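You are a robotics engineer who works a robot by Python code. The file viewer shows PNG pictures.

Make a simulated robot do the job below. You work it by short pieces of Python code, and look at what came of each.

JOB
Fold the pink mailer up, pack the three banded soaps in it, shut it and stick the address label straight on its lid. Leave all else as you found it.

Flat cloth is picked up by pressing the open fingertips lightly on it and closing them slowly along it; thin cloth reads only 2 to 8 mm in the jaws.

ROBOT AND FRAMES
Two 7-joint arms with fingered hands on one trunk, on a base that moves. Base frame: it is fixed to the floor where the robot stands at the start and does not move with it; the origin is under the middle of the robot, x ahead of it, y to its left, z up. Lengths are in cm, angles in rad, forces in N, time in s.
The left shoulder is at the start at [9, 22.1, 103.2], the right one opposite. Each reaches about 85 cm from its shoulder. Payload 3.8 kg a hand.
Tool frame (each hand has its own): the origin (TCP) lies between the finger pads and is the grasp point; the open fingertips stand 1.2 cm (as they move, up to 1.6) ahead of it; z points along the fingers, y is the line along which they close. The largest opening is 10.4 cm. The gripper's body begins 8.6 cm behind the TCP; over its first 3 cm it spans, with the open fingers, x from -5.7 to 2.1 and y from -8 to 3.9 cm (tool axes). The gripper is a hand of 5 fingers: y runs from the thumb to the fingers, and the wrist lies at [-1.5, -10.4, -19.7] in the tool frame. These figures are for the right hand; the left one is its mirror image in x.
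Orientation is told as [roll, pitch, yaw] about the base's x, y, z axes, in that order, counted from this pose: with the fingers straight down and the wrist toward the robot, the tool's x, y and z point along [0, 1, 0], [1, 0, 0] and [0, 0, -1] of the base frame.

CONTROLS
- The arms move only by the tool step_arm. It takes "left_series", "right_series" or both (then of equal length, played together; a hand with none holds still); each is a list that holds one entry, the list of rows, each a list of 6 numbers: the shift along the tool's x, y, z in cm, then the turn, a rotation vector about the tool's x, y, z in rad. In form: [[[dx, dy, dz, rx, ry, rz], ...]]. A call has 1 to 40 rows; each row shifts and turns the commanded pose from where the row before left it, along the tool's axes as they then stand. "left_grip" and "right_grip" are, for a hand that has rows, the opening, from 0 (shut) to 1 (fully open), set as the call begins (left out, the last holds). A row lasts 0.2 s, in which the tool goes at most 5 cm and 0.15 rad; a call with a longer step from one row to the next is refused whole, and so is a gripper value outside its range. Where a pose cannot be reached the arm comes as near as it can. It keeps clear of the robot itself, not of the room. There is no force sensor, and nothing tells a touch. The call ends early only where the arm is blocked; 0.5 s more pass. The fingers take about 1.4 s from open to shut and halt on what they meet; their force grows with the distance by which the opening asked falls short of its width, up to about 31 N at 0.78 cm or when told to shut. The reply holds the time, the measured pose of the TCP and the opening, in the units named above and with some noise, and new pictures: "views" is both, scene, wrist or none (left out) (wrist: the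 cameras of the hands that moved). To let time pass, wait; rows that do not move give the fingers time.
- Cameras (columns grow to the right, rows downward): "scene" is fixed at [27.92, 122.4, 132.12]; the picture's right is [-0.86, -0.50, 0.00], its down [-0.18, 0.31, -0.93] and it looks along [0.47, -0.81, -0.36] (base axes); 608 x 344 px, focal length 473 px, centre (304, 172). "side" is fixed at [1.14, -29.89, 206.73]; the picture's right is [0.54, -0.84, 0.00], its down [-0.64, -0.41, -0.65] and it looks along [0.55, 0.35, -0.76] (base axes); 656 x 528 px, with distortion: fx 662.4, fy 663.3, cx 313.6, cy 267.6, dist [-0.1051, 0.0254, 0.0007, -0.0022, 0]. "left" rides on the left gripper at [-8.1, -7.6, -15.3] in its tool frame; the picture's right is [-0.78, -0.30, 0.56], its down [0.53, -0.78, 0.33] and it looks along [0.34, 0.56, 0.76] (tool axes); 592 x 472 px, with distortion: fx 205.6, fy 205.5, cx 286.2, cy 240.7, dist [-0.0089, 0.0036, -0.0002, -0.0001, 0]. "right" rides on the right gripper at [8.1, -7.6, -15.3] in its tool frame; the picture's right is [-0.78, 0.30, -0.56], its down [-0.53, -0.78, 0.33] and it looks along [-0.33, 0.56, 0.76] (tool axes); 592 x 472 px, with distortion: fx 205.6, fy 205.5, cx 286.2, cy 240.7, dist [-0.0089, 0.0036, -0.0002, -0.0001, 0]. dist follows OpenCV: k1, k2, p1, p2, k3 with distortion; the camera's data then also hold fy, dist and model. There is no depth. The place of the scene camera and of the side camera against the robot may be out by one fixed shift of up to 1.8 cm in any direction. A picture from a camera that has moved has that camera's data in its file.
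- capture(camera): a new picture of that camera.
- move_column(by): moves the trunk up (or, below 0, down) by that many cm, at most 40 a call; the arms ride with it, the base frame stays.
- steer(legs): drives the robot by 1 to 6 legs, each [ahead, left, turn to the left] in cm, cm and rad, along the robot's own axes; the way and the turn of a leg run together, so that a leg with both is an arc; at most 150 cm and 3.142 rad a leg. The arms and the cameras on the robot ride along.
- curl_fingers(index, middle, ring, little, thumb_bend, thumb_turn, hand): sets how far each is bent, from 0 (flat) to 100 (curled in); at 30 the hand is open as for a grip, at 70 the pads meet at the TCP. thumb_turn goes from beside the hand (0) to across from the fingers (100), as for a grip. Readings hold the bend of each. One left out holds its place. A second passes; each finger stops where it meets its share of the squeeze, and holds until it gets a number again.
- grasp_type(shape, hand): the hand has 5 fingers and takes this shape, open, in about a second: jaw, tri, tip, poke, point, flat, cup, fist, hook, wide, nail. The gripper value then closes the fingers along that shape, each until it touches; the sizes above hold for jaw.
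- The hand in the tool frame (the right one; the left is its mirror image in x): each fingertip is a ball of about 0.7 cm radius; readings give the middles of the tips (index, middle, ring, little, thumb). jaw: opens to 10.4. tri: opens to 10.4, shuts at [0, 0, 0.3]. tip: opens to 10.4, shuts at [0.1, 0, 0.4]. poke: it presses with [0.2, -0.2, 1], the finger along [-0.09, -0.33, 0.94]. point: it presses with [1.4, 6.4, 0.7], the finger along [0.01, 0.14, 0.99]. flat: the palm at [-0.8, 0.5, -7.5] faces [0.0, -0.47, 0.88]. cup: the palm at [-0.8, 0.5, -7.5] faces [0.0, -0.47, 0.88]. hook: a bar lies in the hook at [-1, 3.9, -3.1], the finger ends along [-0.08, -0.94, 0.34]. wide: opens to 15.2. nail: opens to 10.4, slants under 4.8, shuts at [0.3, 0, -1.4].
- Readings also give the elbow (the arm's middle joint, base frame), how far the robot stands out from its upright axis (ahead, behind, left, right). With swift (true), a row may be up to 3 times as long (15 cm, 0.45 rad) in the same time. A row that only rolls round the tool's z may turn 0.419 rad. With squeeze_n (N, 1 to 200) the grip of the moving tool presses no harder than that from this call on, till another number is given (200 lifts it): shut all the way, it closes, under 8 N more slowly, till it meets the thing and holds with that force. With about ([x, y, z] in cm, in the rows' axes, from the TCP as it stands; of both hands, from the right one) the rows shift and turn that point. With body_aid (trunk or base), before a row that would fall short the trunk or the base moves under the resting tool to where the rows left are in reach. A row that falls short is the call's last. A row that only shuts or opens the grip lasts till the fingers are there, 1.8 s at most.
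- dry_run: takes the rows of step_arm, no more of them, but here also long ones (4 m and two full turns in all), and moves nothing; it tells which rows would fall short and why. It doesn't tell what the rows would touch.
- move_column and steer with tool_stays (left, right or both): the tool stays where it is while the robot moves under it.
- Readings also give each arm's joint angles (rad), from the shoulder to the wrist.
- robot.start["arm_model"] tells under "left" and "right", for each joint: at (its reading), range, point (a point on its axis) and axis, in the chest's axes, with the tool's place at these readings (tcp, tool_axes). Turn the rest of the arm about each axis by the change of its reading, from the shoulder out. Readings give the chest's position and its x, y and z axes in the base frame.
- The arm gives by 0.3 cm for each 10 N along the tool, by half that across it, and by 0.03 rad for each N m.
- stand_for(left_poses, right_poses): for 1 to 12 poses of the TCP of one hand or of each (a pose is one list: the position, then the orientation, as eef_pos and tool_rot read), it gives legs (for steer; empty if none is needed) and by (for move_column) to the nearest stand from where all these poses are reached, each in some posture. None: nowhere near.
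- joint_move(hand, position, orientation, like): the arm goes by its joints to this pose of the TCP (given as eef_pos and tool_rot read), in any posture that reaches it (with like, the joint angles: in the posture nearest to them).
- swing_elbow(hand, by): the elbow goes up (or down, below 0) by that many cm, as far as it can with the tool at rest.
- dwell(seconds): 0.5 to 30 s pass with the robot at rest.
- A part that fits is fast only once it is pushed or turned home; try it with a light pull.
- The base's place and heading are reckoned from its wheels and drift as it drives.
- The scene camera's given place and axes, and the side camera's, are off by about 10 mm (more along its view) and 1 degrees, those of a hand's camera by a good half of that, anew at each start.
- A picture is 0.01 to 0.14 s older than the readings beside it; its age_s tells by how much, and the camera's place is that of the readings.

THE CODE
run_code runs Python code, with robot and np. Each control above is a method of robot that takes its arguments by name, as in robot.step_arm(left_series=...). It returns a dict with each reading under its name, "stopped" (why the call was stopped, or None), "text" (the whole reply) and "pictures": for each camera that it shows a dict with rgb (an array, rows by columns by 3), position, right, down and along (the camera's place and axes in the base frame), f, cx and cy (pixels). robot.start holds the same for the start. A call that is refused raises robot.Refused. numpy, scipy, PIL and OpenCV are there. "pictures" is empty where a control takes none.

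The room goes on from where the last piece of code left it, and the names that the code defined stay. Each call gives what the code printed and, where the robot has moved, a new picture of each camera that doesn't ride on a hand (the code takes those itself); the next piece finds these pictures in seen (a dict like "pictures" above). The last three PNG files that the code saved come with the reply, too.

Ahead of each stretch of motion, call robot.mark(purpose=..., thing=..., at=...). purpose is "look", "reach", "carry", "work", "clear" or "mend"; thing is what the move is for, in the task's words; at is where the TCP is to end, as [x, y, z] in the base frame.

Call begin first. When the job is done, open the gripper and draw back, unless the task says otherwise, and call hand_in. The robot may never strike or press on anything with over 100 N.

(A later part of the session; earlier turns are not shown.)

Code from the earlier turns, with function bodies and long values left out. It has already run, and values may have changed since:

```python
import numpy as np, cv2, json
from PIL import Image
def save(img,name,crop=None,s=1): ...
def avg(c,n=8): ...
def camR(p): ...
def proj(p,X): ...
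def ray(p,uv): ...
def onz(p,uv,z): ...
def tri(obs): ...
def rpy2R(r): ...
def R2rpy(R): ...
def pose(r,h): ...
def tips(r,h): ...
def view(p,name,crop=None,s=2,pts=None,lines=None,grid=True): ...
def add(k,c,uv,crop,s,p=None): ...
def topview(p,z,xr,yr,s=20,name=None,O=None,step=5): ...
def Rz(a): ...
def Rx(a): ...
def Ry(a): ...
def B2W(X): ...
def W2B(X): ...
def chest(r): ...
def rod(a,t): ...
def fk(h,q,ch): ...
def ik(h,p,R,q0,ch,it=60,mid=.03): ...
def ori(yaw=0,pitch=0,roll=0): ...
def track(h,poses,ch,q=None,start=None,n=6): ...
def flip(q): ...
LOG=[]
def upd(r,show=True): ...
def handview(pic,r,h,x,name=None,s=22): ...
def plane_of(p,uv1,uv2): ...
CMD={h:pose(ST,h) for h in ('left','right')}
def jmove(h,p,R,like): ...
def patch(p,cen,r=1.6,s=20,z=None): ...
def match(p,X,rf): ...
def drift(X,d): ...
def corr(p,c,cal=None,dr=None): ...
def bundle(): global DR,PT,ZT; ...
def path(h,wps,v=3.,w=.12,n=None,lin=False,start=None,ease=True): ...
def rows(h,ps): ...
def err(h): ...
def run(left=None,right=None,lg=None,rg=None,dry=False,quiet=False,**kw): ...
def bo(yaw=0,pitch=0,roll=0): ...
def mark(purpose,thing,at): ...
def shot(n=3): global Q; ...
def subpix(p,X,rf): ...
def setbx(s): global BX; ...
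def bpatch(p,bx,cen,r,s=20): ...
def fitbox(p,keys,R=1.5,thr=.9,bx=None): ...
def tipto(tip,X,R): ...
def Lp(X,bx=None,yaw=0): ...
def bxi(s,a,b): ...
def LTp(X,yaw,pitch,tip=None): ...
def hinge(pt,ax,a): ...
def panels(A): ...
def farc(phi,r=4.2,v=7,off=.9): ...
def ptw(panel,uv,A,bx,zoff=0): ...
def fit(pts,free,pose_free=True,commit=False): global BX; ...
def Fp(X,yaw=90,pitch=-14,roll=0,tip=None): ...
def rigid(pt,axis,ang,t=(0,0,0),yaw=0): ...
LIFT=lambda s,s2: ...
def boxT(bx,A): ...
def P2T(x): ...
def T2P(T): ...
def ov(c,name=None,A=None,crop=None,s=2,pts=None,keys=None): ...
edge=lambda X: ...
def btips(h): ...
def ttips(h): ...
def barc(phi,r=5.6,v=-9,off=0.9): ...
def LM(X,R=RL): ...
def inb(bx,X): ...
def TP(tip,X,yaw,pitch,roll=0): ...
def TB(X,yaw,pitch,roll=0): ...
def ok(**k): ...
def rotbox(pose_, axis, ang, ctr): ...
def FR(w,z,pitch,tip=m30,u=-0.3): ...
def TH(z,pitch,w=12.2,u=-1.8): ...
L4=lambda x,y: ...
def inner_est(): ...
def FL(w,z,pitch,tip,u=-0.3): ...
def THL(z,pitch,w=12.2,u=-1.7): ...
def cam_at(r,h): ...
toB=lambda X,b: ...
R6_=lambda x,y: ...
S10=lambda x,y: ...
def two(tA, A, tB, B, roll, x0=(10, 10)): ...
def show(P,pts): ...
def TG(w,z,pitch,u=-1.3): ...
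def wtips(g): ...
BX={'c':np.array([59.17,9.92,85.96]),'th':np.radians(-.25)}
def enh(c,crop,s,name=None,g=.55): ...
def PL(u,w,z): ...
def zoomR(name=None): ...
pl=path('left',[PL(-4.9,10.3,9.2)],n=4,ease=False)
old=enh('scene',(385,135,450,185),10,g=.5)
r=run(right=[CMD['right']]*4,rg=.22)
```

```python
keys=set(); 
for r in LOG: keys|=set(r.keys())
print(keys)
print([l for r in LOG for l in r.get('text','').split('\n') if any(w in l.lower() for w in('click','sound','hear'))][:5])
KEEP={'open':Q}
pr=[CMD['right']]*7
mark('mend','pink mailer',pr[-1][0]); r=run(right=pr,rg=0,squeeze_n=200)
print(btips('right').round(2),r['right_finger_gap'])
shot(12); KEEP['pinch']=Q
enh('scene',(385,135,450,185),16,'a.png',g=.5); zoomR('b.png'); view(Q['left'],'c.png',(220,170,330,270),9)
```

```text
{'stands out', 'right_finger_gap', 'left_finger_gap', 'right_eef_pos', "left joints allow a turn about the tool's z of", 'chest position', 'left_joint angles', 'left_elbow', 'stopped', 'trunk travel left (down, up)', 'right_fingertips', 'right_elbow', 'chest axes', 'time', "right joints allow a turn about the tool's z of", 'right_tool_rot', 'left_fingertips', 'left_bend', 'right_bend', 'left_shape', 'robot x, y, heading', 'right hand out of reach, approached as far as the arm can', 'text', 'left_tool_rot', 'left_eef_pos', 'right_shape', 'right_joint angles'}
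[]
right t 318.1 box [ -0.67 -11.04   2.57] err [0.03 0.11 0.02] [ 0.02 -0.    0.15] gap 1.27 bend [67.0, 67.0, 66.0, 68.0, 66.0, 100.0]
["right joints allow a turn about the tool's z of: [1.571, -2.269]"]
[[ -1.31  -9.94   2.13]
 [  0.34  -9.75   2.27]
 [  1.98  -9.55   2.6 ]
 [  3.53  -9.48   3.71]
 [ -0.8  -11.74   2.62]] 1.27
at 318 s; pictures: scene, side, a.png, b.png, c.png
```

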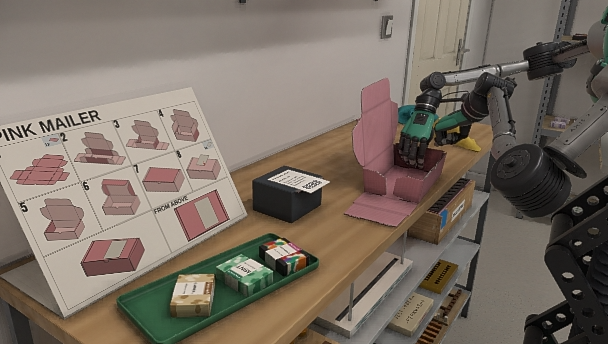

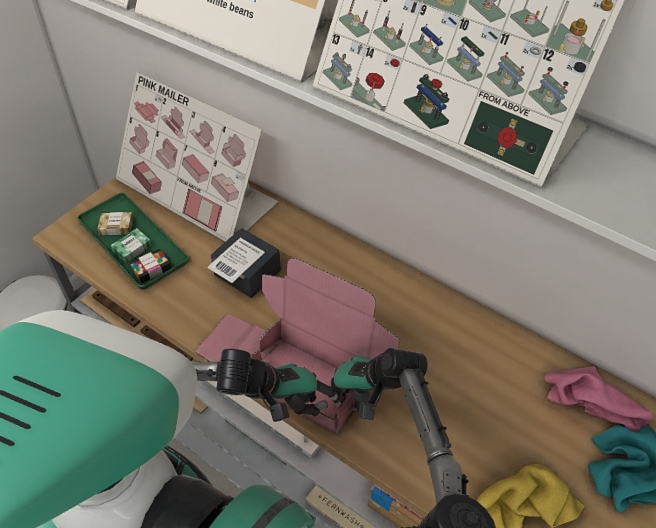

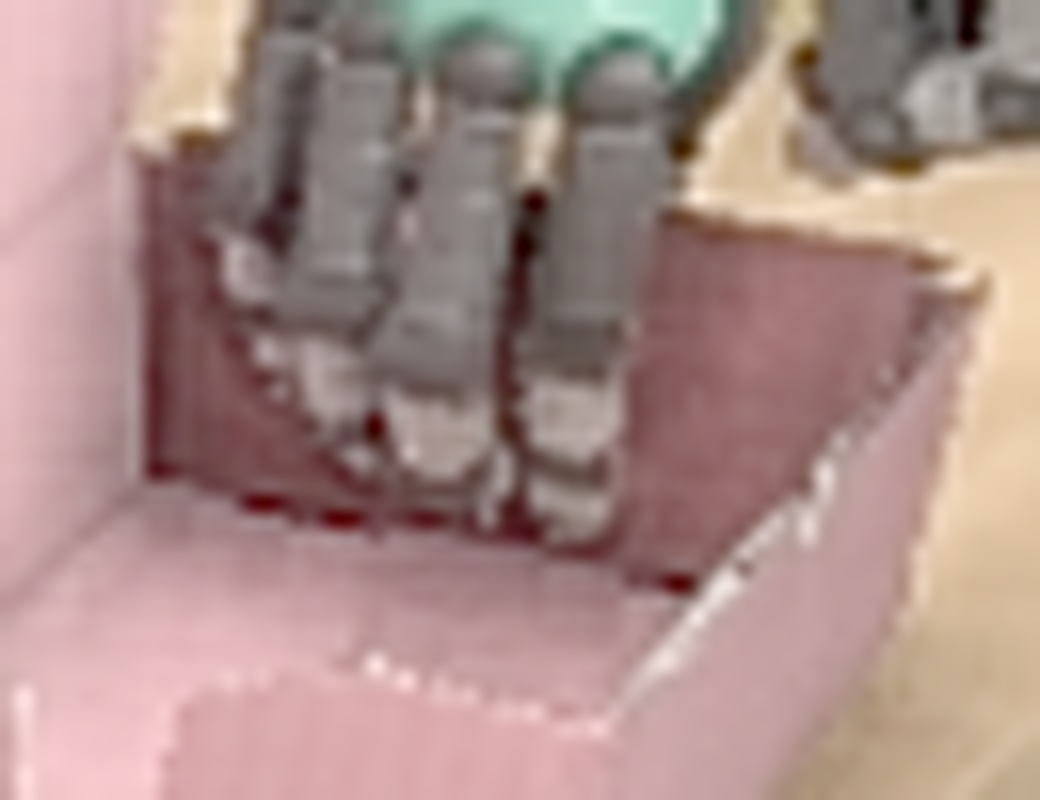

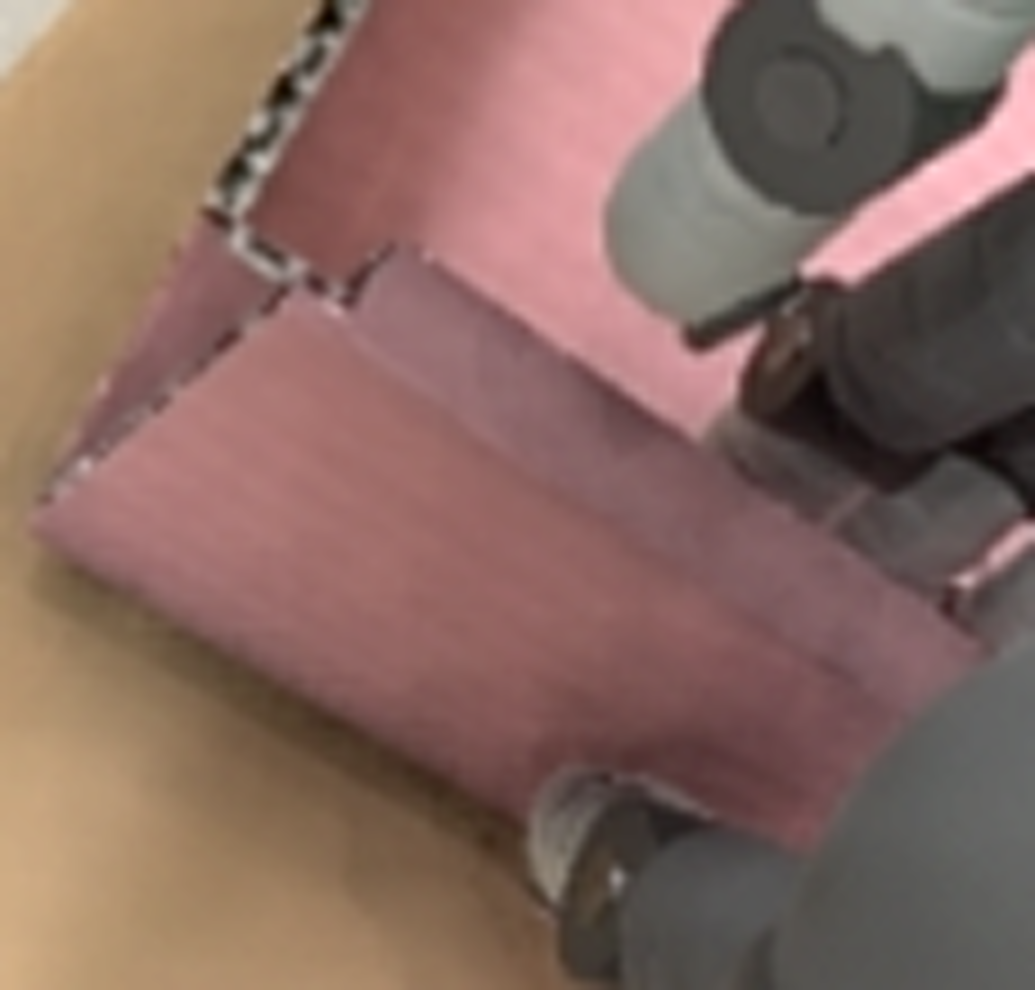

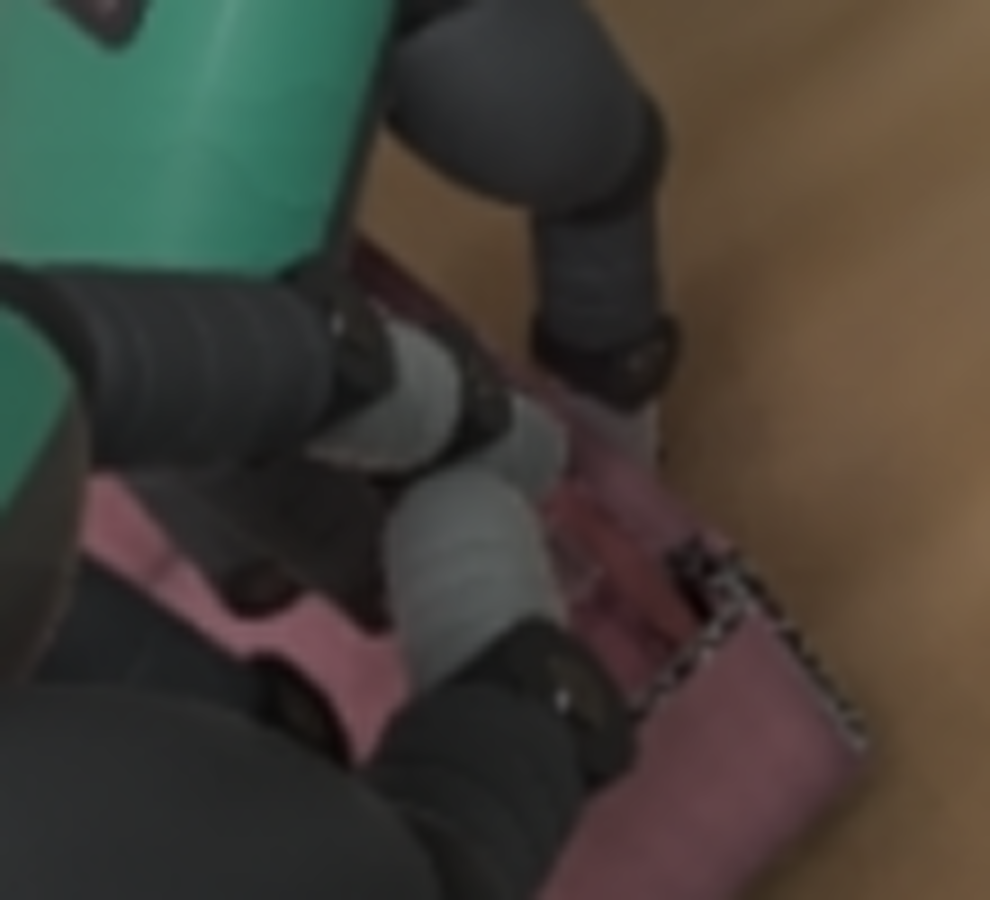

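```python
def spine_px(q,us=(-5.8,-4.8,-3.5,-2.5),z=7.0):
    g=q['rgb'].astype(np.float32); out=[]
    ws=np.arange(9.3,12.3,.02)
    for u in us:
        X=np.array([B2W([u,-w,z]) for w in ws]); px=proj(q,X)-.5
        c=np.stack([cv2.remap(g[...,k],px[:,0].astype(np.float32)[None],px[:,1].astype(np.float32)[None],cv2.INTER_CUBIC)[0] for k in range(3)],1)
        out.append(c)
    return ws,np.array(out)
def rect(q,z=7.0,u=(-8,-1),w=(8.5,12.5),s=120):
    U,W=np.meshgrid(np.arange(u[0],u[1],1/s),np.arange(w[0],w[1],1/s))
    R=Rz(BX['th']); X=np.stack([U,-W,np.full_like(U,z)],-1).reshape(-1,3)@R.T+BX['c']
    px=(proj(q,X)-.5).astype(np.float32).reshape(*U.shape,2)
    im=cv2.remap(q['rgb'],px[...,0],px[...,1],cv2.INTER_CUBIC); im=(np.clip(im/140.,0,1)**.8*255).astype(np.uint8)
    for ww in np.arange(np.ceil(w[0]*2)/2,w[1],.5): y=int((ww-w[0])*s); cv2.line(im,(0,y),(40,y),(0,255,255),1); cv2.putText(im,str(ww),(42,y+4),0,.45,(0,255,255),1)
    return im
Image.fromarray(np.concatenate([rect(KEEP['open']['right']),rect(Q['right'])],0)).save('a.png')
print(btips('left')[0])
```

```text
[ -5.11 -10.35   8.94]
at 318 s; pictures: a.png
```

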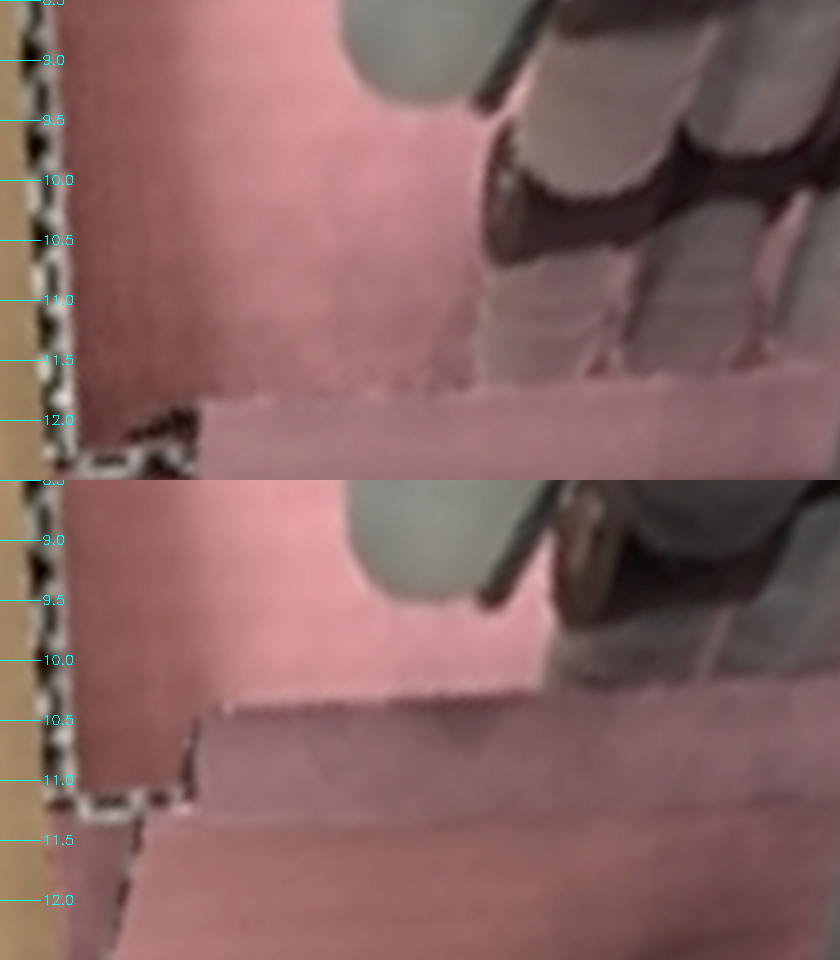

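```python
pl=path('left',[PL(-4.7,10.72,8.1)],n=2,ease=False); pl+=path('left',[PL(-4.7,10.6,6.7)],n=3,ease=False,start=pl[-1])
mark('mend','pink mailer',pl[-1][0]); r=run(left=pl)
print(btips('left').round(2)[0],ttips('left')[0],btips('right').round(2)[[0,1,4]],r['right_finger_gap'])
shot(12); KEEP['p25']=Q
pl=path('left',[PL(-4.7,10.42,5.5)],n=5,ease=False); pl+=[pl[-1]]*2
r=run(left=pl,right=[CMD['right']]*len(pl),squeeze_n=9)
print(btips('left').round(2)[0],ttips('left')[0],btips('right').round(2)[[0,1,4]],r['right_finger_gap'])
shot(12); KEEP['p55']=Q
def enq(q,crop,s,g=.5,top=160.):
    im=q['rgb'][crop[1]:crop[3],crop[0]:crop[2]].astype(float); im=np.clip(im/top,0,1)**g*255
    return cv2.resize(im.astype(np.uint8),None,fx=s,fy=s,interpolation=cv2.INTER_CUBIC)
Image.fromarray(np.concatenate([enq(KEEP[k]['scene'],(388,140,450,178),14,.7,130) for k in('pinch','p25','p55')],0)).save('a.png')
Image.fromarray(np.concatenate([rect(KEEP[k]['right'],w=(9.5,12)) for k in('pinch','p25','p55')],0)).save('b.png')
```

```text
left t 319.5 box [-10.4   -7.29   6.99] err [ 0.06 -0.03  0.65] [-1.28 -1.66 -0.09] gap 0.0 bend [27.0, 100.0, 100.0, 100.0, 99.0, 87.0]
["left joints allow a turn about the tool's z of: [3.84, -1.047]"]
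[ -4.75 -10.68   7.59] [-1.51  6.44 -0.05] [[ -1.43 -10.     1.93]
 [  0.23  -9.86   2.09]
 [ -0.77 -11.76   2.37]] 1.16
left t 321.4 box [-10.46  -7.46   6.58] err [-0.02 -0.37  1.44] [-2.55 -3.5  -0.52] gap 0.0 bend [26.0, 100.0, 100.0, 100.0, 99.0, 87.0]
right t 321.4 box [ -0.99 -10.99   2.69] err [-0.28  0.17  0.14] [ 0.01 -0.23  0.05] gap 0.79 bend [68.0, 68.0, 65.0, 68.0, 68.0, 100.0]
["left joints allow a turn about the tool's z of: [3.84, -1.047]", "right joints allow a turn about the tool's z of: [2.094, -2.269]"]
[ -4.7  -10.88   7.46] [-1.48  6.6  -0.07] [[ -1.66 -10.08   2.19]
 [ -0.07  -9.88   2.31]
 [ -0.87 -11.99   2.43]] 0.79
at 321 s; pictures: scene, side, a.png, b.png
```

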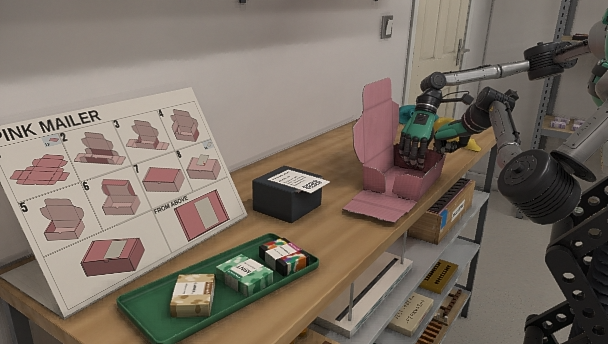

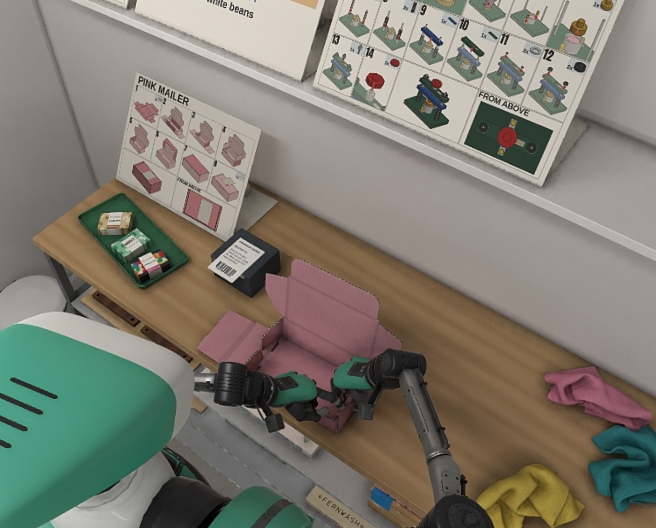

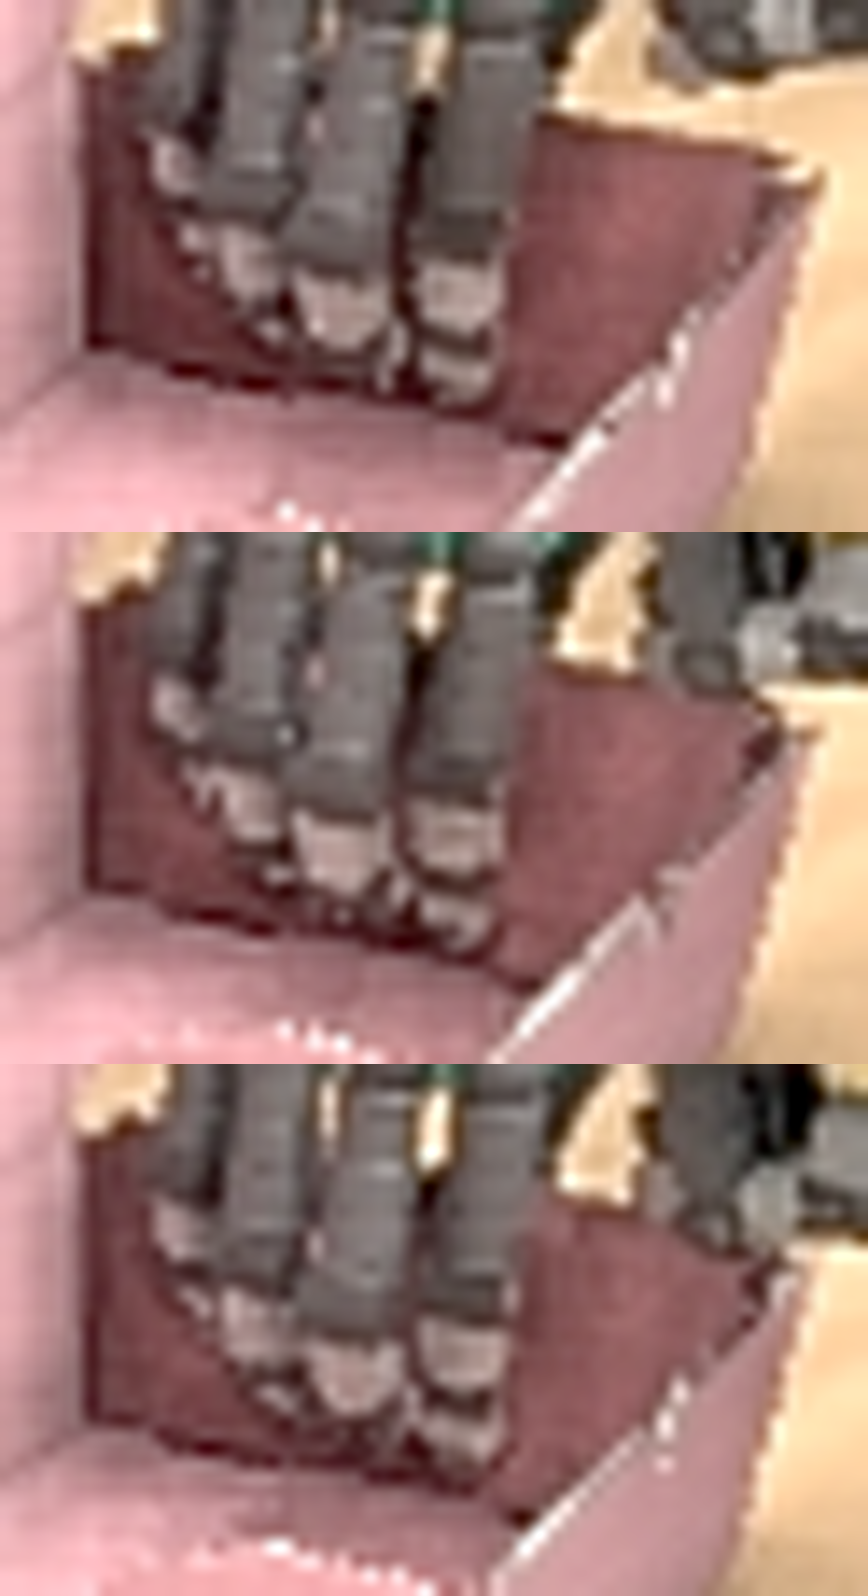

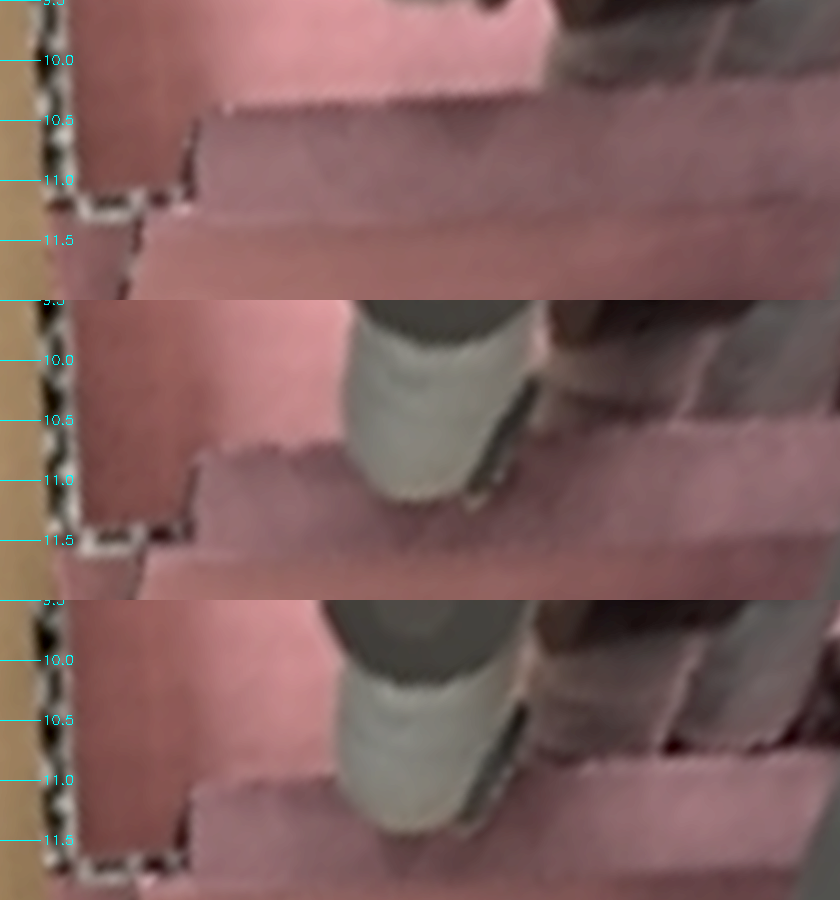

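```python
pr=[CMD['right']]*7
mark('mend','pink mailer',pr[-1][0]); r=run(right=pr,rg=.2,squeeze_n=200)
print(btips('left').round(2)[0],btips('right').round(2),r['right_finger_gap'])
shot(12); KEEP['rel']=Q
Image.fromarray(np.concatenate([enq(KEEP[k]['scene'],(388,140,450,178),14,.7,130) for k in('p55','rel')],0)).save('a.png')
zoomR('b.png'); view(Q['left'],'c.png',(220,170,330,270),9)
```

```text
right t 324.7 box [ -0.78 -11.01   2.71] err [-0.08  0.14  0.16] [ 0.02 -0.06  0.09] gap 3.2 bend [58.0, 58.0, 58.0, 59.0, 57.0, 100.0]
["right joints allow a turn about the tool's z of: [2.094, -2.094]"]
[ -4.56 -10.65   7.4 ] [[ -1.45  -8.7    2.14]
 [  0.15  -8.7    2.1 ]
 [  1.9   -8.61   2.51]
 [  3.22  -8.19   3.79]
 [ -0.61 -13.35   2.68]] 3.2
at 325 s; pictures: scene, side, a.png, b.png, c.png
```

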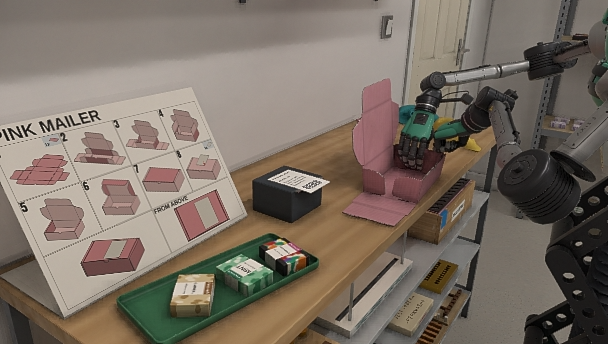

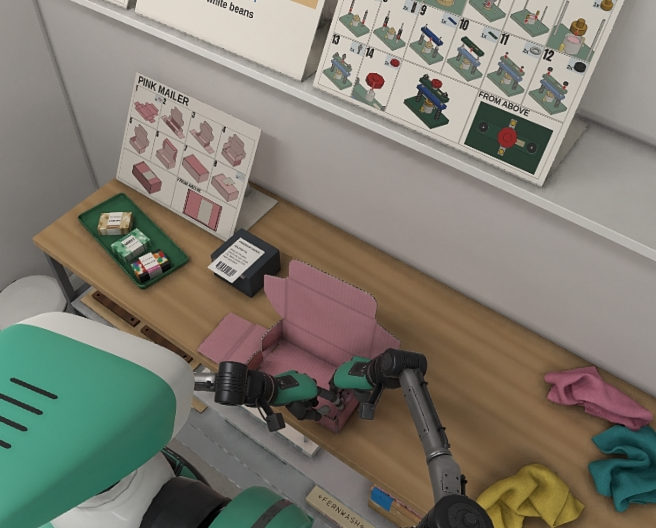

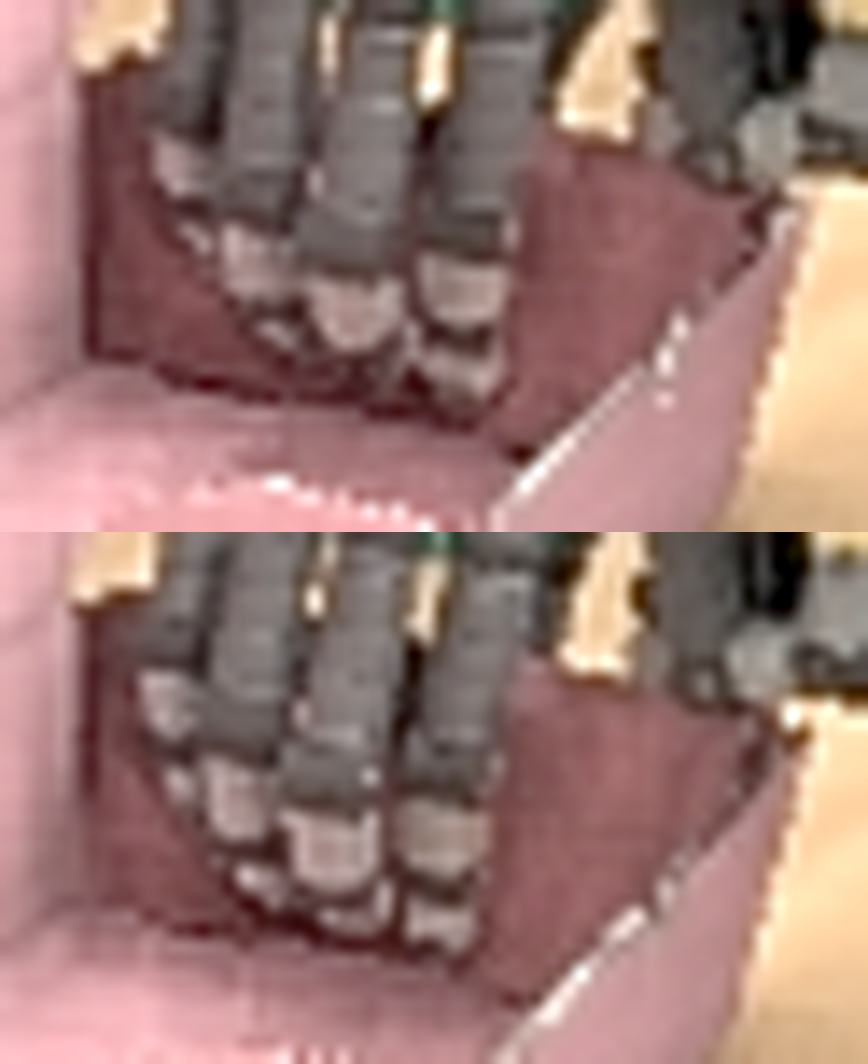

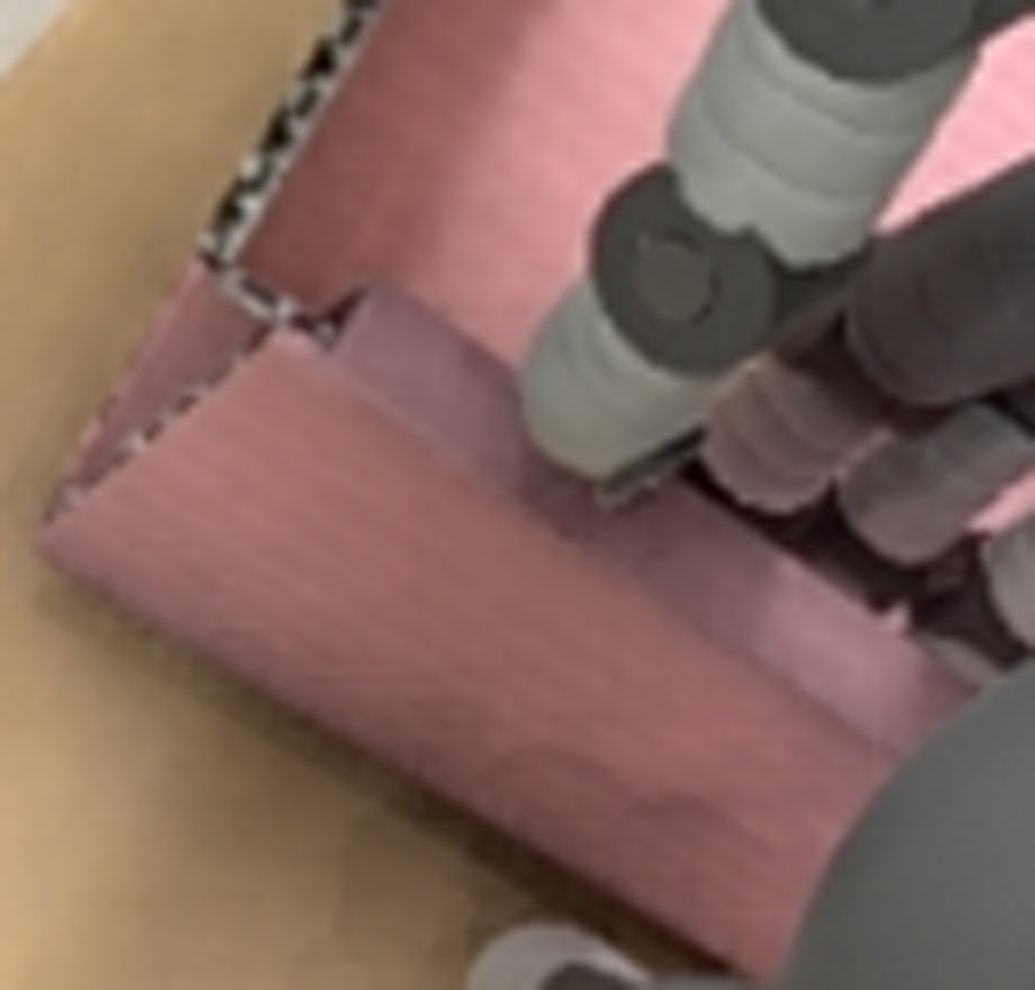

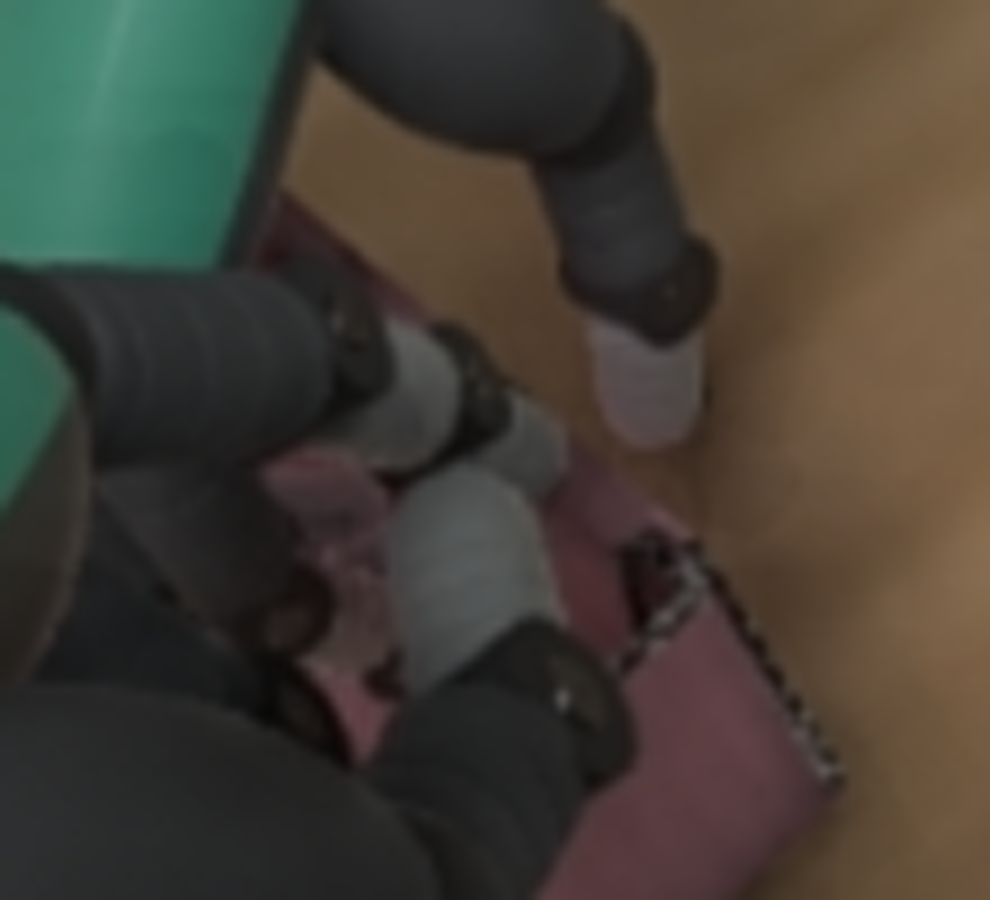

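```python
for r in LOG:
    for h in ('left','right'):
        try:
            p,R=pose(r,h); t=(np.array(tips(r,h))-p)@R
            sp=t[:3,1]-t[4,1]
            if sp[:2].min()<2.3 and r[h+'_shape'] in('wide','jaw'): print(r['time'],h,r[h+'_shape'],'gap',r[h+'_finger_gap'],'spacing',sp.round(2),'dz',(t[:2,2].mean()-t[4,2]).round(2),r[h+'_bend'],np.degrees(r[h+'_tool_rot']).round())
        except Exception as e: pass
```

```text
68.2 left jaw gap 0.0 spacing [1.27 1.31 1.29] dz 0.08 [71.0, 71.0, 71.0, 44.0, 67.0, 100.0] [  0. -15. -13.]
69.6 left jaw gap 0.0 spacing [1.21 1.34 1.21] dz 0.07 [71.0, 71.0, 71.0, 45.0, 67.0, 100.0] [  0. -15. -13.]
71.2 left jaw gap 0.0 spacing [1.17 1.18 1.13] dz -0.01 [71.0, 71.0, 71.0, 45.0, 67.0, 100.0] [-12.  -8.  -8.]
72.5 left jaw gap 0.0 spacing [1.26 1.18 1.18] dz 0.07 [71.0, 71.0, 72.0, 45.0, 67.0, 100.0] [-12.  -8.  -8.]
73.8 left jaw gap 0.0 spacing [1.26 1.18 1.18] dz 0.07 [71.0, 71.0, 72.0, 45.0, 67.0, 100.0] [-12.  -8.  -8.]
74.8 left jaw gap 0.0 spacing [1.26 1.18 1.18] dz 0.07 [71.0, 71.0, 72.0, 45.0, 67.0, 100.0] [-12.  -8.  -8.]
76.1 left jaw gap 0.0 spacing [1.26 1.23 1.18] dz 0.11 [71.0, 71.0, 72.0, 45.0, 67.0, 100.0] [-12.  -8.  -8.]
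77.0 left jaw gap 0.0 spacing [1.36 1.23 1.18] dz 0.12 [70.0, 71.0, 72.0, 45.0, 67.0, 100.0] [-12.  -8.  -7.]
77.6 left jaw gap 0.0 spacing [1.25 1.19 1.14] dz 0.22 [71.0, 71.0, 72.0, 45.0, 67.0, 100.0] [-12.  -8.  -7.]
79.9 left jaw gap 0.0 spacing [1.41 1.38 1.19] dz 0.07 [70.0, 71.0, 72.0, 45.0, 67.0, 100.0] [-17.  -8. -10.]
82.4 left jaw gap 0.0 spacing [1.27 1.32 1.09] dz 0.06 [70.0, 71.0, 72.0, 45.0, 67.0, 100.0] [ -0. -24. -15.]
83.8 left jaw gap 0.0 spacing [1.42 1.37 1.34] dz -0.06 [71.0, 72.0, 72.0, 46.0, 66.0, 100.0] [ -0.  -5. -15.]
120.6 left jaw gap 0.01 spacing [1.44 1.78 1.68] dz 0.15 [68.0, 68.0, 69.0, 70.0, 70.0, 100.0] [-18. -13.  -8.]
122.7 left jaw gap 0.01 spacing [1.29 1.11 0.99] dz 0.12 [69.0, 70.0, 71.0, 71.0, 71.0, 100.0] [-18.  -6.  -4.]
126.0 left jaw gap 0.01 spacing [1.29 1.13 0.99] dz 0.06 [69.0, 70.0, 71.0, 72.0, 71.0, 100.0] [-18.  -6.  -4.]
127.3 left jaw gap 0.01 spacing [1.17 1.05 0.91] dz 0.03 [69.0, 70.0, 71.0, 71.0, 71.0, 100.0] [-18.  -6.  -4.]
129.2 left jaw gap 0.01 spacing [1.17 1.05 0.91] dz 0.08 [69.0, 70.0, 71.0, 71.0, 71.0, 100.0] [-18.  -6.  -4.]
130.8 left jaw gap 0.01 spacing [1.17 1.07 0.91] dz 0.08 [69.0, 70.0, 71.0, 71.0, 70.0, 100.0] [-18.  -6.  -4.]
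131.9 left jaw gap 0.01 spacing [1.17 1.07 0.91] dz 0.08 [69.0, 70.0, 71.0, 71.0, 70.0, 100.0] [-18.  -6.  -4.]
135.1 left jaw gap 0.01 spacing [1.15 1.07 0.95] dz 0.11 [69.0, 70.0, 71.0, 71.0, 70.0, 100.0] [-18.  -6.  -3.]
136.4 left jaw gap 0.01 spacing [1.13 1.1  0.95] dz -0.01 [70.0, 70.0, 71.0, 71.0, 70.0, 100.0] [-18.  -6.  -3.]
137.7 left jaw gap 0.01 spacing [1.12 0.93 0.71] dz 0.18 [68.0, 70.0, 71.0, 71.0, 72.0, 100.0] [-18.  -6.  -4.]
139.2 left jaw gap 0.01 spacing [1.38 0.93 0.71] dz 0.22 [67.0, 70.0, 71.0, 71.0, 72.0, 100.0] [-18.  -6.  -4.]
142.4 left jaw gap 0.01 spacing [1.42 0.97 0.75] dz 0.26 [67.0, 70.0, 71.0, 71.0, 72.0, 100.0] [-18.  -6.  -4.]
145.5 left jaw gap 0.01 spacing [1.42 1.08 0.9 ] dz 0.22 [67.0, 70.0, 71.0, 71.0, 72.0, 100.0] [-18.  -6.  -4.]
147.4 left jaw gap 0.01 spacing [1.41 0.95 0.89] dz 0.22 [67.0, 70.0, 71.0, 71.0, 72.0, 100.0] [-18.  -6.  -4.]
152.0 left jaw gap 0.01 spacing [1.41 0.95 0.89] dz 0.22 [67.0, 70.0, 71.0, 71.0, 72.0, 100.0] [-18.  -6.  -4.]
153.2 left jaw gap 0.01 spacing [1.41 0.95 0.89] dz 0.22 [67.0, 70.0, 71.0, 71.0, 72.0, 100.0] [-18.  -6.  -4.]
155.1 left jaw gap 0.01 spacing [1.41 0.95 0.78] dz 0.22 [67.0, 70.0, 71.0, 71.0, 72.0, 100.0] [-18.  -6.  -4.]
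165.1 left jaw gap 0.01 spacing [1.32 0.91 0.69] dz 0.21 [67.0, 70.0, 71.0, 71.0, 72.0, 100.0] [-18.  -6.  -4.]
167.8 left jaw gap 0.01 spacing [1.48 0.99 0.85] dz 0.16 [67.0, 70.0, 71.0, 71.0, 72.0, 100.0] [-18.  -6.  -4.]
177.8 left jaw gap 0.01 spacing [1.36 1.   0.73] dz 0.23 [67.0, 70.0, 70.0, 71.0, 72.0, 100.0] [-18.  -6.  -4.]
181.6 left jaw gap 0.01 spacing [1.36 1.   0.73] dz 0.23 [67.0, 70.0, 71.0, 71.0, 72.0, 100.0] [-22. -15.  -3.]
182.9 left jaw gap 0.01 spacing [1.36 0.92 0.7 ] dz 0.21 [67.0, 70.0, 71.0, 71.0, 72.0, 100.0] [-23. -22.  -2.]
186.6 left jaw gap 0.01 spacing [1.43 1.14 0.83] dz 0.24 [67.0, 70.0, 71.0, 71.0, 72.0, 100.0] [-18.  -9.  -2.]
188.7 left jaw gap 0.01 spacing [1.29 1.14 0.83] dz 0.23 [67.0, 70.0, 71.0, 71.0, 72.0, 100.0] [-18.  -9.  -2.]
190.4 left jaw gap 0.01 spacing [1.29 1.14 0.83] dz 0.23 [67.0, 70.0, 71.0, 71.0, 72.0, 100.0] [-18.  -9.  -2.]
191.3 left jaw gap 0.01 spacing [1.29 1.14 0.83] dz 0.23 [67.0, 70.0, 71.0, 71.0, 72.0, 100.0] [-18.  -9.  -2.]
191.6 left jaw gap 0.01 spacing [1.29 1.14 0.83] dz 0.23 [67.0, 70.0, 71.0, 71.0, 72.0, 100.0] [-18.  -9.  -2.]
192.5 left jaw gap 0.01 spacing [1.36 1.14 0.83] dz 0.27 [67.0, 70.0, 71.0, 71.0, 72.0, 100.0] [-18.  -9.  -2.]
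194.0 left jaw gap 0.01 spacing [1.23 1.14 0.83] dz 0.23 [68.0, 70.0, 71.0, 71.0, 70.0, 100.0] [-18.  -8.  -3.]
195.1 left jaw gap 0.01 spacing [1.23 1.14 0.83] dz 0.23 [68.0, 70.0, 71.0, 71.0, 70.0, 100.0] [-18.  -8.  -3.]
196.4 left jaw gap 0.01 spacing [1.17 1.14 0.83] dz 0.18 [67.0, 70.0, 71.0, 71.0, 70.0, 100.0] [-18.  -8.  -3.]
199.9 left jaw gap 0.01 spacing [1.17 1.14 0.83] dz 0.18 [67.0, 70.0, 71.0, 71.0, 70.0, 100.0] [-18.  -8.  -3.]
202.3 left jaw gap 0.01 spacing [1.17 1.14 0.83] dz 0.19 [67.0, 70.0, 71.0, 71.0, 70.0, 100.0] [-18.  -9.  -3.]
204.4 left jaw gap 0.01 spacing [1.29 1.14 0.83] dz 0.2 [67.0, 70.0, 71.0, 71.0, 70.0, 100.0] [-18.  -9.  -2.]
205.9 left jaw gap 0.01 spacing [1.18 1.14 0.83] dz 0.18 [67.0, 70.0, 71.0, 71.0, 70.0, 100.0] [-18.  -9.  -2.]
233.4 right wide gap 1.66 spacing [1.95 2.   1.92] dz 0.26 [62.0, 62.0, 62.0, 61.0, 74.0, 100.0] [ 0.  6. 97.]
234.1 right wide gap 1.6 spacing [1.94 1.99 1.8 ] dz 0.15 [63.0, 63.0, 63.0, 61.0, 74.0, 100.0] [ 0. 12. 97.]
236.7 right wide gap 1.59 spacing [1.94 1.82 1.8 ] dz 0.15 [63.0, 64.0, 63.0, 61.0, 74.0, 100.0] [-0. 12. 98.]
238.0 right wide gap 1.59 spacing [1.94 1.82 1.8 ] dz 0.15 [63.0, 64.0, 63.0, 61.0, 73.0, 100.0] [ 0. 12. 98.]
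239.2 right wide gap 1.55 spacing [1.78 1.87 1.82] dz 0.11 [63.0, 64.0, 64.0, 61.0, 73.0, 100.0] [ 0. 12. 98.]
243.5 right wide gap 1.47 spacing [1.76 1.85 1.71] dz 0.22 [63.0, 64.0, 64.0, 62.0, 73.0, 100.0] [ 0. 12. 98.]
244.7 right wide gap 1.47 spacing [1.82 1.91 1.77] dz 0.11 [63.0, 64.0, 64.0, 62.0, 73.0, 100.0] [ 0. 12. 98.]
246.0 right wide gap 1.47 spacing [1.73 1.68 1.69] dz 0.2 [62.0, 64.0, 64.0, 62.0, 74.0, 100.0] [-0. -2. 98.]
247.3 right wide gap 1.58 spacing [1.74 1.72 1.59] dz 0.23 [62.0, 64.0, 64.0, 62.0, 74.0, 100.0] [ -1. -17.  97.]
248.5 right wide gap 1.36 spacing [1.7  1.68 1.59] dz 0.16 [62.0, 64.0, 64.0, 62.0, 74.0, 100.0] [ -1. -17.  98.]
293.6 right wide gap 0.88 spacing [1.77 1.9  1.87] dz 0.18 [70.0, 69.0, 69.0, 70.0, 66.0, 100.0] [-0.  7. 90.]
297.6 right wide gap 1.36 spacing [1.78 1.88 1.94] dz 0.3 [66.0, 66.0, 66.0, 66.0, 68.0, 100.0] [ 0.  5. 90.]
302.3 right wide gap 1.03 spacing [1.92 1.82 1.86] dz 0.15 [66.0, 66.0, 68.0, 70.0, 69.0, 100.0] [ 0.  5. 90.]
303.9 right wide gap 0.99 spacing [1.82 1.76 1.68] dz 0.22 [66.0, 66.0, 68.0, 70.0, 69.0, 100.0] [ 0.  5. 90.]
305.9 right wide gap 0.96 spacing [1.79 1.86 1.74] dz 0.18 [67.0, 66.0, 68.0, 70.0, 69.0, 100.0] [-0.  5. 90.]
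308.0 right wide gap 0.89 spacing [1.87 2.06 1.91] dz 0.13 [68.0, 67.0, 68.0, 70.0, 69.0, 100.0] [-0.  5. 90.]
310.3 right wide gap 0.84 spacing [2.   1.93 1.94] dz 0.04 [67.0, 66.0, 67.0, 69.0, 69.0, 100.0] [-0.  5. 90.]
311.6 right wide gap 0.84 spacing [2.   1.93 1.94] dz 0.05 [67.0, 66.0, 67.0, 69.0, 69.0, 100.0] [-0.  5. 90.]
314.0 right wide gap 2.11 spacing [2.23 2.21 2.6 ] dz 0.27 [64.0, 63.0, 60.0, 62.0, 65.0, 100.0] [-0.  5. 90.]
318.1 right wide gap 1.27 spacing [1.86 1.96 2.05] dz 0.25 [67.0, 67.0, 66.0, 68.0, 66.0, 100.0] [ 0.  5. 90.]
319.5 right wide gap 1.16 spacing [1.83 1.87 2.02] dz 0.2 [67.0, 67.0, 67.0, 69.0, 67.0, 100.0] [ 0.  5. 90.]
321.4 right wide gap 0.79 spacing [1.96 2.08 2.45] dz -0.0 [68.0, 68.0, 65.0, 68.0, 68.0, 100.0] [-0.  5. 90.]
at 325 s; pictures: none, as the robot has not moved
```

```python
Image.fromarray(np.concatenate([rect(KEEP[k]['right'],u=(-8,-4.6),w=(9.9,12.6),s=170) for k in('pinch','p25')],1)).save('a.png')
Image.fromarray(np.concatenate([np.concatenate([rect(KEEP[k]['right'],u=(-8,-4.6),w=(9.9+d,12.6+d),s=170) for k,d in kk],1) for kk in((('pinch',0),('p25',.25)),(('p55',.5),('rel',.35)))],0)).save('a.png')
# scene: column profiles
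for k in('pinch','p25','p55','rel'):
    g=KEEP[k]['scene']['rgb'].astype(float)[...,0]
    print(k)
    for x in (390,396,398,404,425,428): print('  ',x,g[160:177,x].round().astype(int))
    for x in (396,427,429): print('  top',x,g[141:155,x].round().astype(int))
```

```text
pinch
   390 [ 87  85  81  76  80  83  84  78  75  99 101 107 106 113 116 121 128]
   396 [ 33  32  32  32  26  50  56  58  63  79  92 101 110 117 126 127 134]
   398 [ 38  33  33  32  30  30  59  65  69  83  90 101 111 121 130 130 134]
   404 [ 55  25  33  28  31  35  29  33  70  74  80  89  99 104 114 117 126]
   425 [ 38  39  43  46  52  54  48  50  44  43  36  36  74  78  80  78 114]
   428 [ 56  56  54  51  49  53  53  50  47  52  46  28  68 142 107 107  98]
  top 396 [126 135  46  32  35  30  33  32  29  32  35  35  32  36]
  top 427 [13 19 13 11 43 42 71 28 35 39 43 43 43 47]
  top 429 [ 24  71 130 122 129 124 136  70  35  40  48  48  49  54]
p25
   390 [ 87  84  81  75  78  81  84  77  75  90 101 106 107 113 118 123 130]
   396 [ 42  38  41  40  39  26  61  62  65  73  82 101 111 120 130 130 128]
   398 [ 47  43  41  40  41  36  52  63  65  75  81  99 114 117 125 127 139]
   404 [ 64  48  29  36  33  38  38  21  49  72  69  89  90  92 107 105 125]
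   425 [ 42  45  48  52  56  59  59  50  57  58  57  44  26  55  94 147  99]
   428 [ 56  55  56  55  56  54  57  55  53  49  50 106 161 107  94 100 100]
  top 396 [119 122  85  35  32  35  30  29  36  37  37  40  39  40]
  top 427 [14  6 13 11 16 42 43 72 42 44 53 50 52 53]
  top 429 [ 17  37  93 120 129 121 122 140  72  39  48  52  53  56]
p55
   390 [ 88  83  79  73  77  75  78  73  79  89  99 105 105 114 120 123 130]
   396 [ 42  38  42  41  39  28  60  62  64  77  86 104 112 114 126 124 129]
   398 [ 48  41  40  42  40  38  52  62  64  78  84 106 117 112 122 135 122]
   404 [ 65  30  36  39  42  40  42  28  49  72  70  91  84  93 109 126 126]
   425 [ 47  45  50  52  54  54  56  60  60  56  54  42  18  67 158 112  96]
   428 [ 54  52  55  56  56  54  58  53  46  45  56 130 103  95 100 100 100]
  top 396 [120 127  88  37  32  36  32  33  36  38  38  43  42  41]
  top 427 [14 22 18 13 19 42 40 56 49 55 59 57 50 49]
  top 429 [ 17  34  72 120 127 121 122 141  77  43  44  46  53  52]
rel
   390 [ 77  73  74  68  67  70  72  68  72  82  92 100 100 109 115 118 127]
   396 [ 50  55  48  44  46  43  44  63  63  74  80  95 112 120 126 125 126]
   398 [ 53  58  53  52  52  52  49  43  66  83  86  98 107 122 126 129 134]
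   404 [ 77  74  28  31  33  25  36  35  30  53  64  66  76  98 108 109 114]
   425 [53 54 57 58 58 59 59 58 54 54 55 57 56 42 64 94 90]
   428 [ 56  57  60  63  63  60  61  62  62  63  51  65 127 118 102  97 100]
  top 396 [117 123 120  40  33  37  37  32  33  33  37  42  38  37]
  top 427 [17 11 10 28 26 28 32 43 54 54 63 59 57 55]
  top 429 [ 32  33  71 122 132 125 126 134 143  53  49  55  57  55]
at 325 s; pictures: a.png
```

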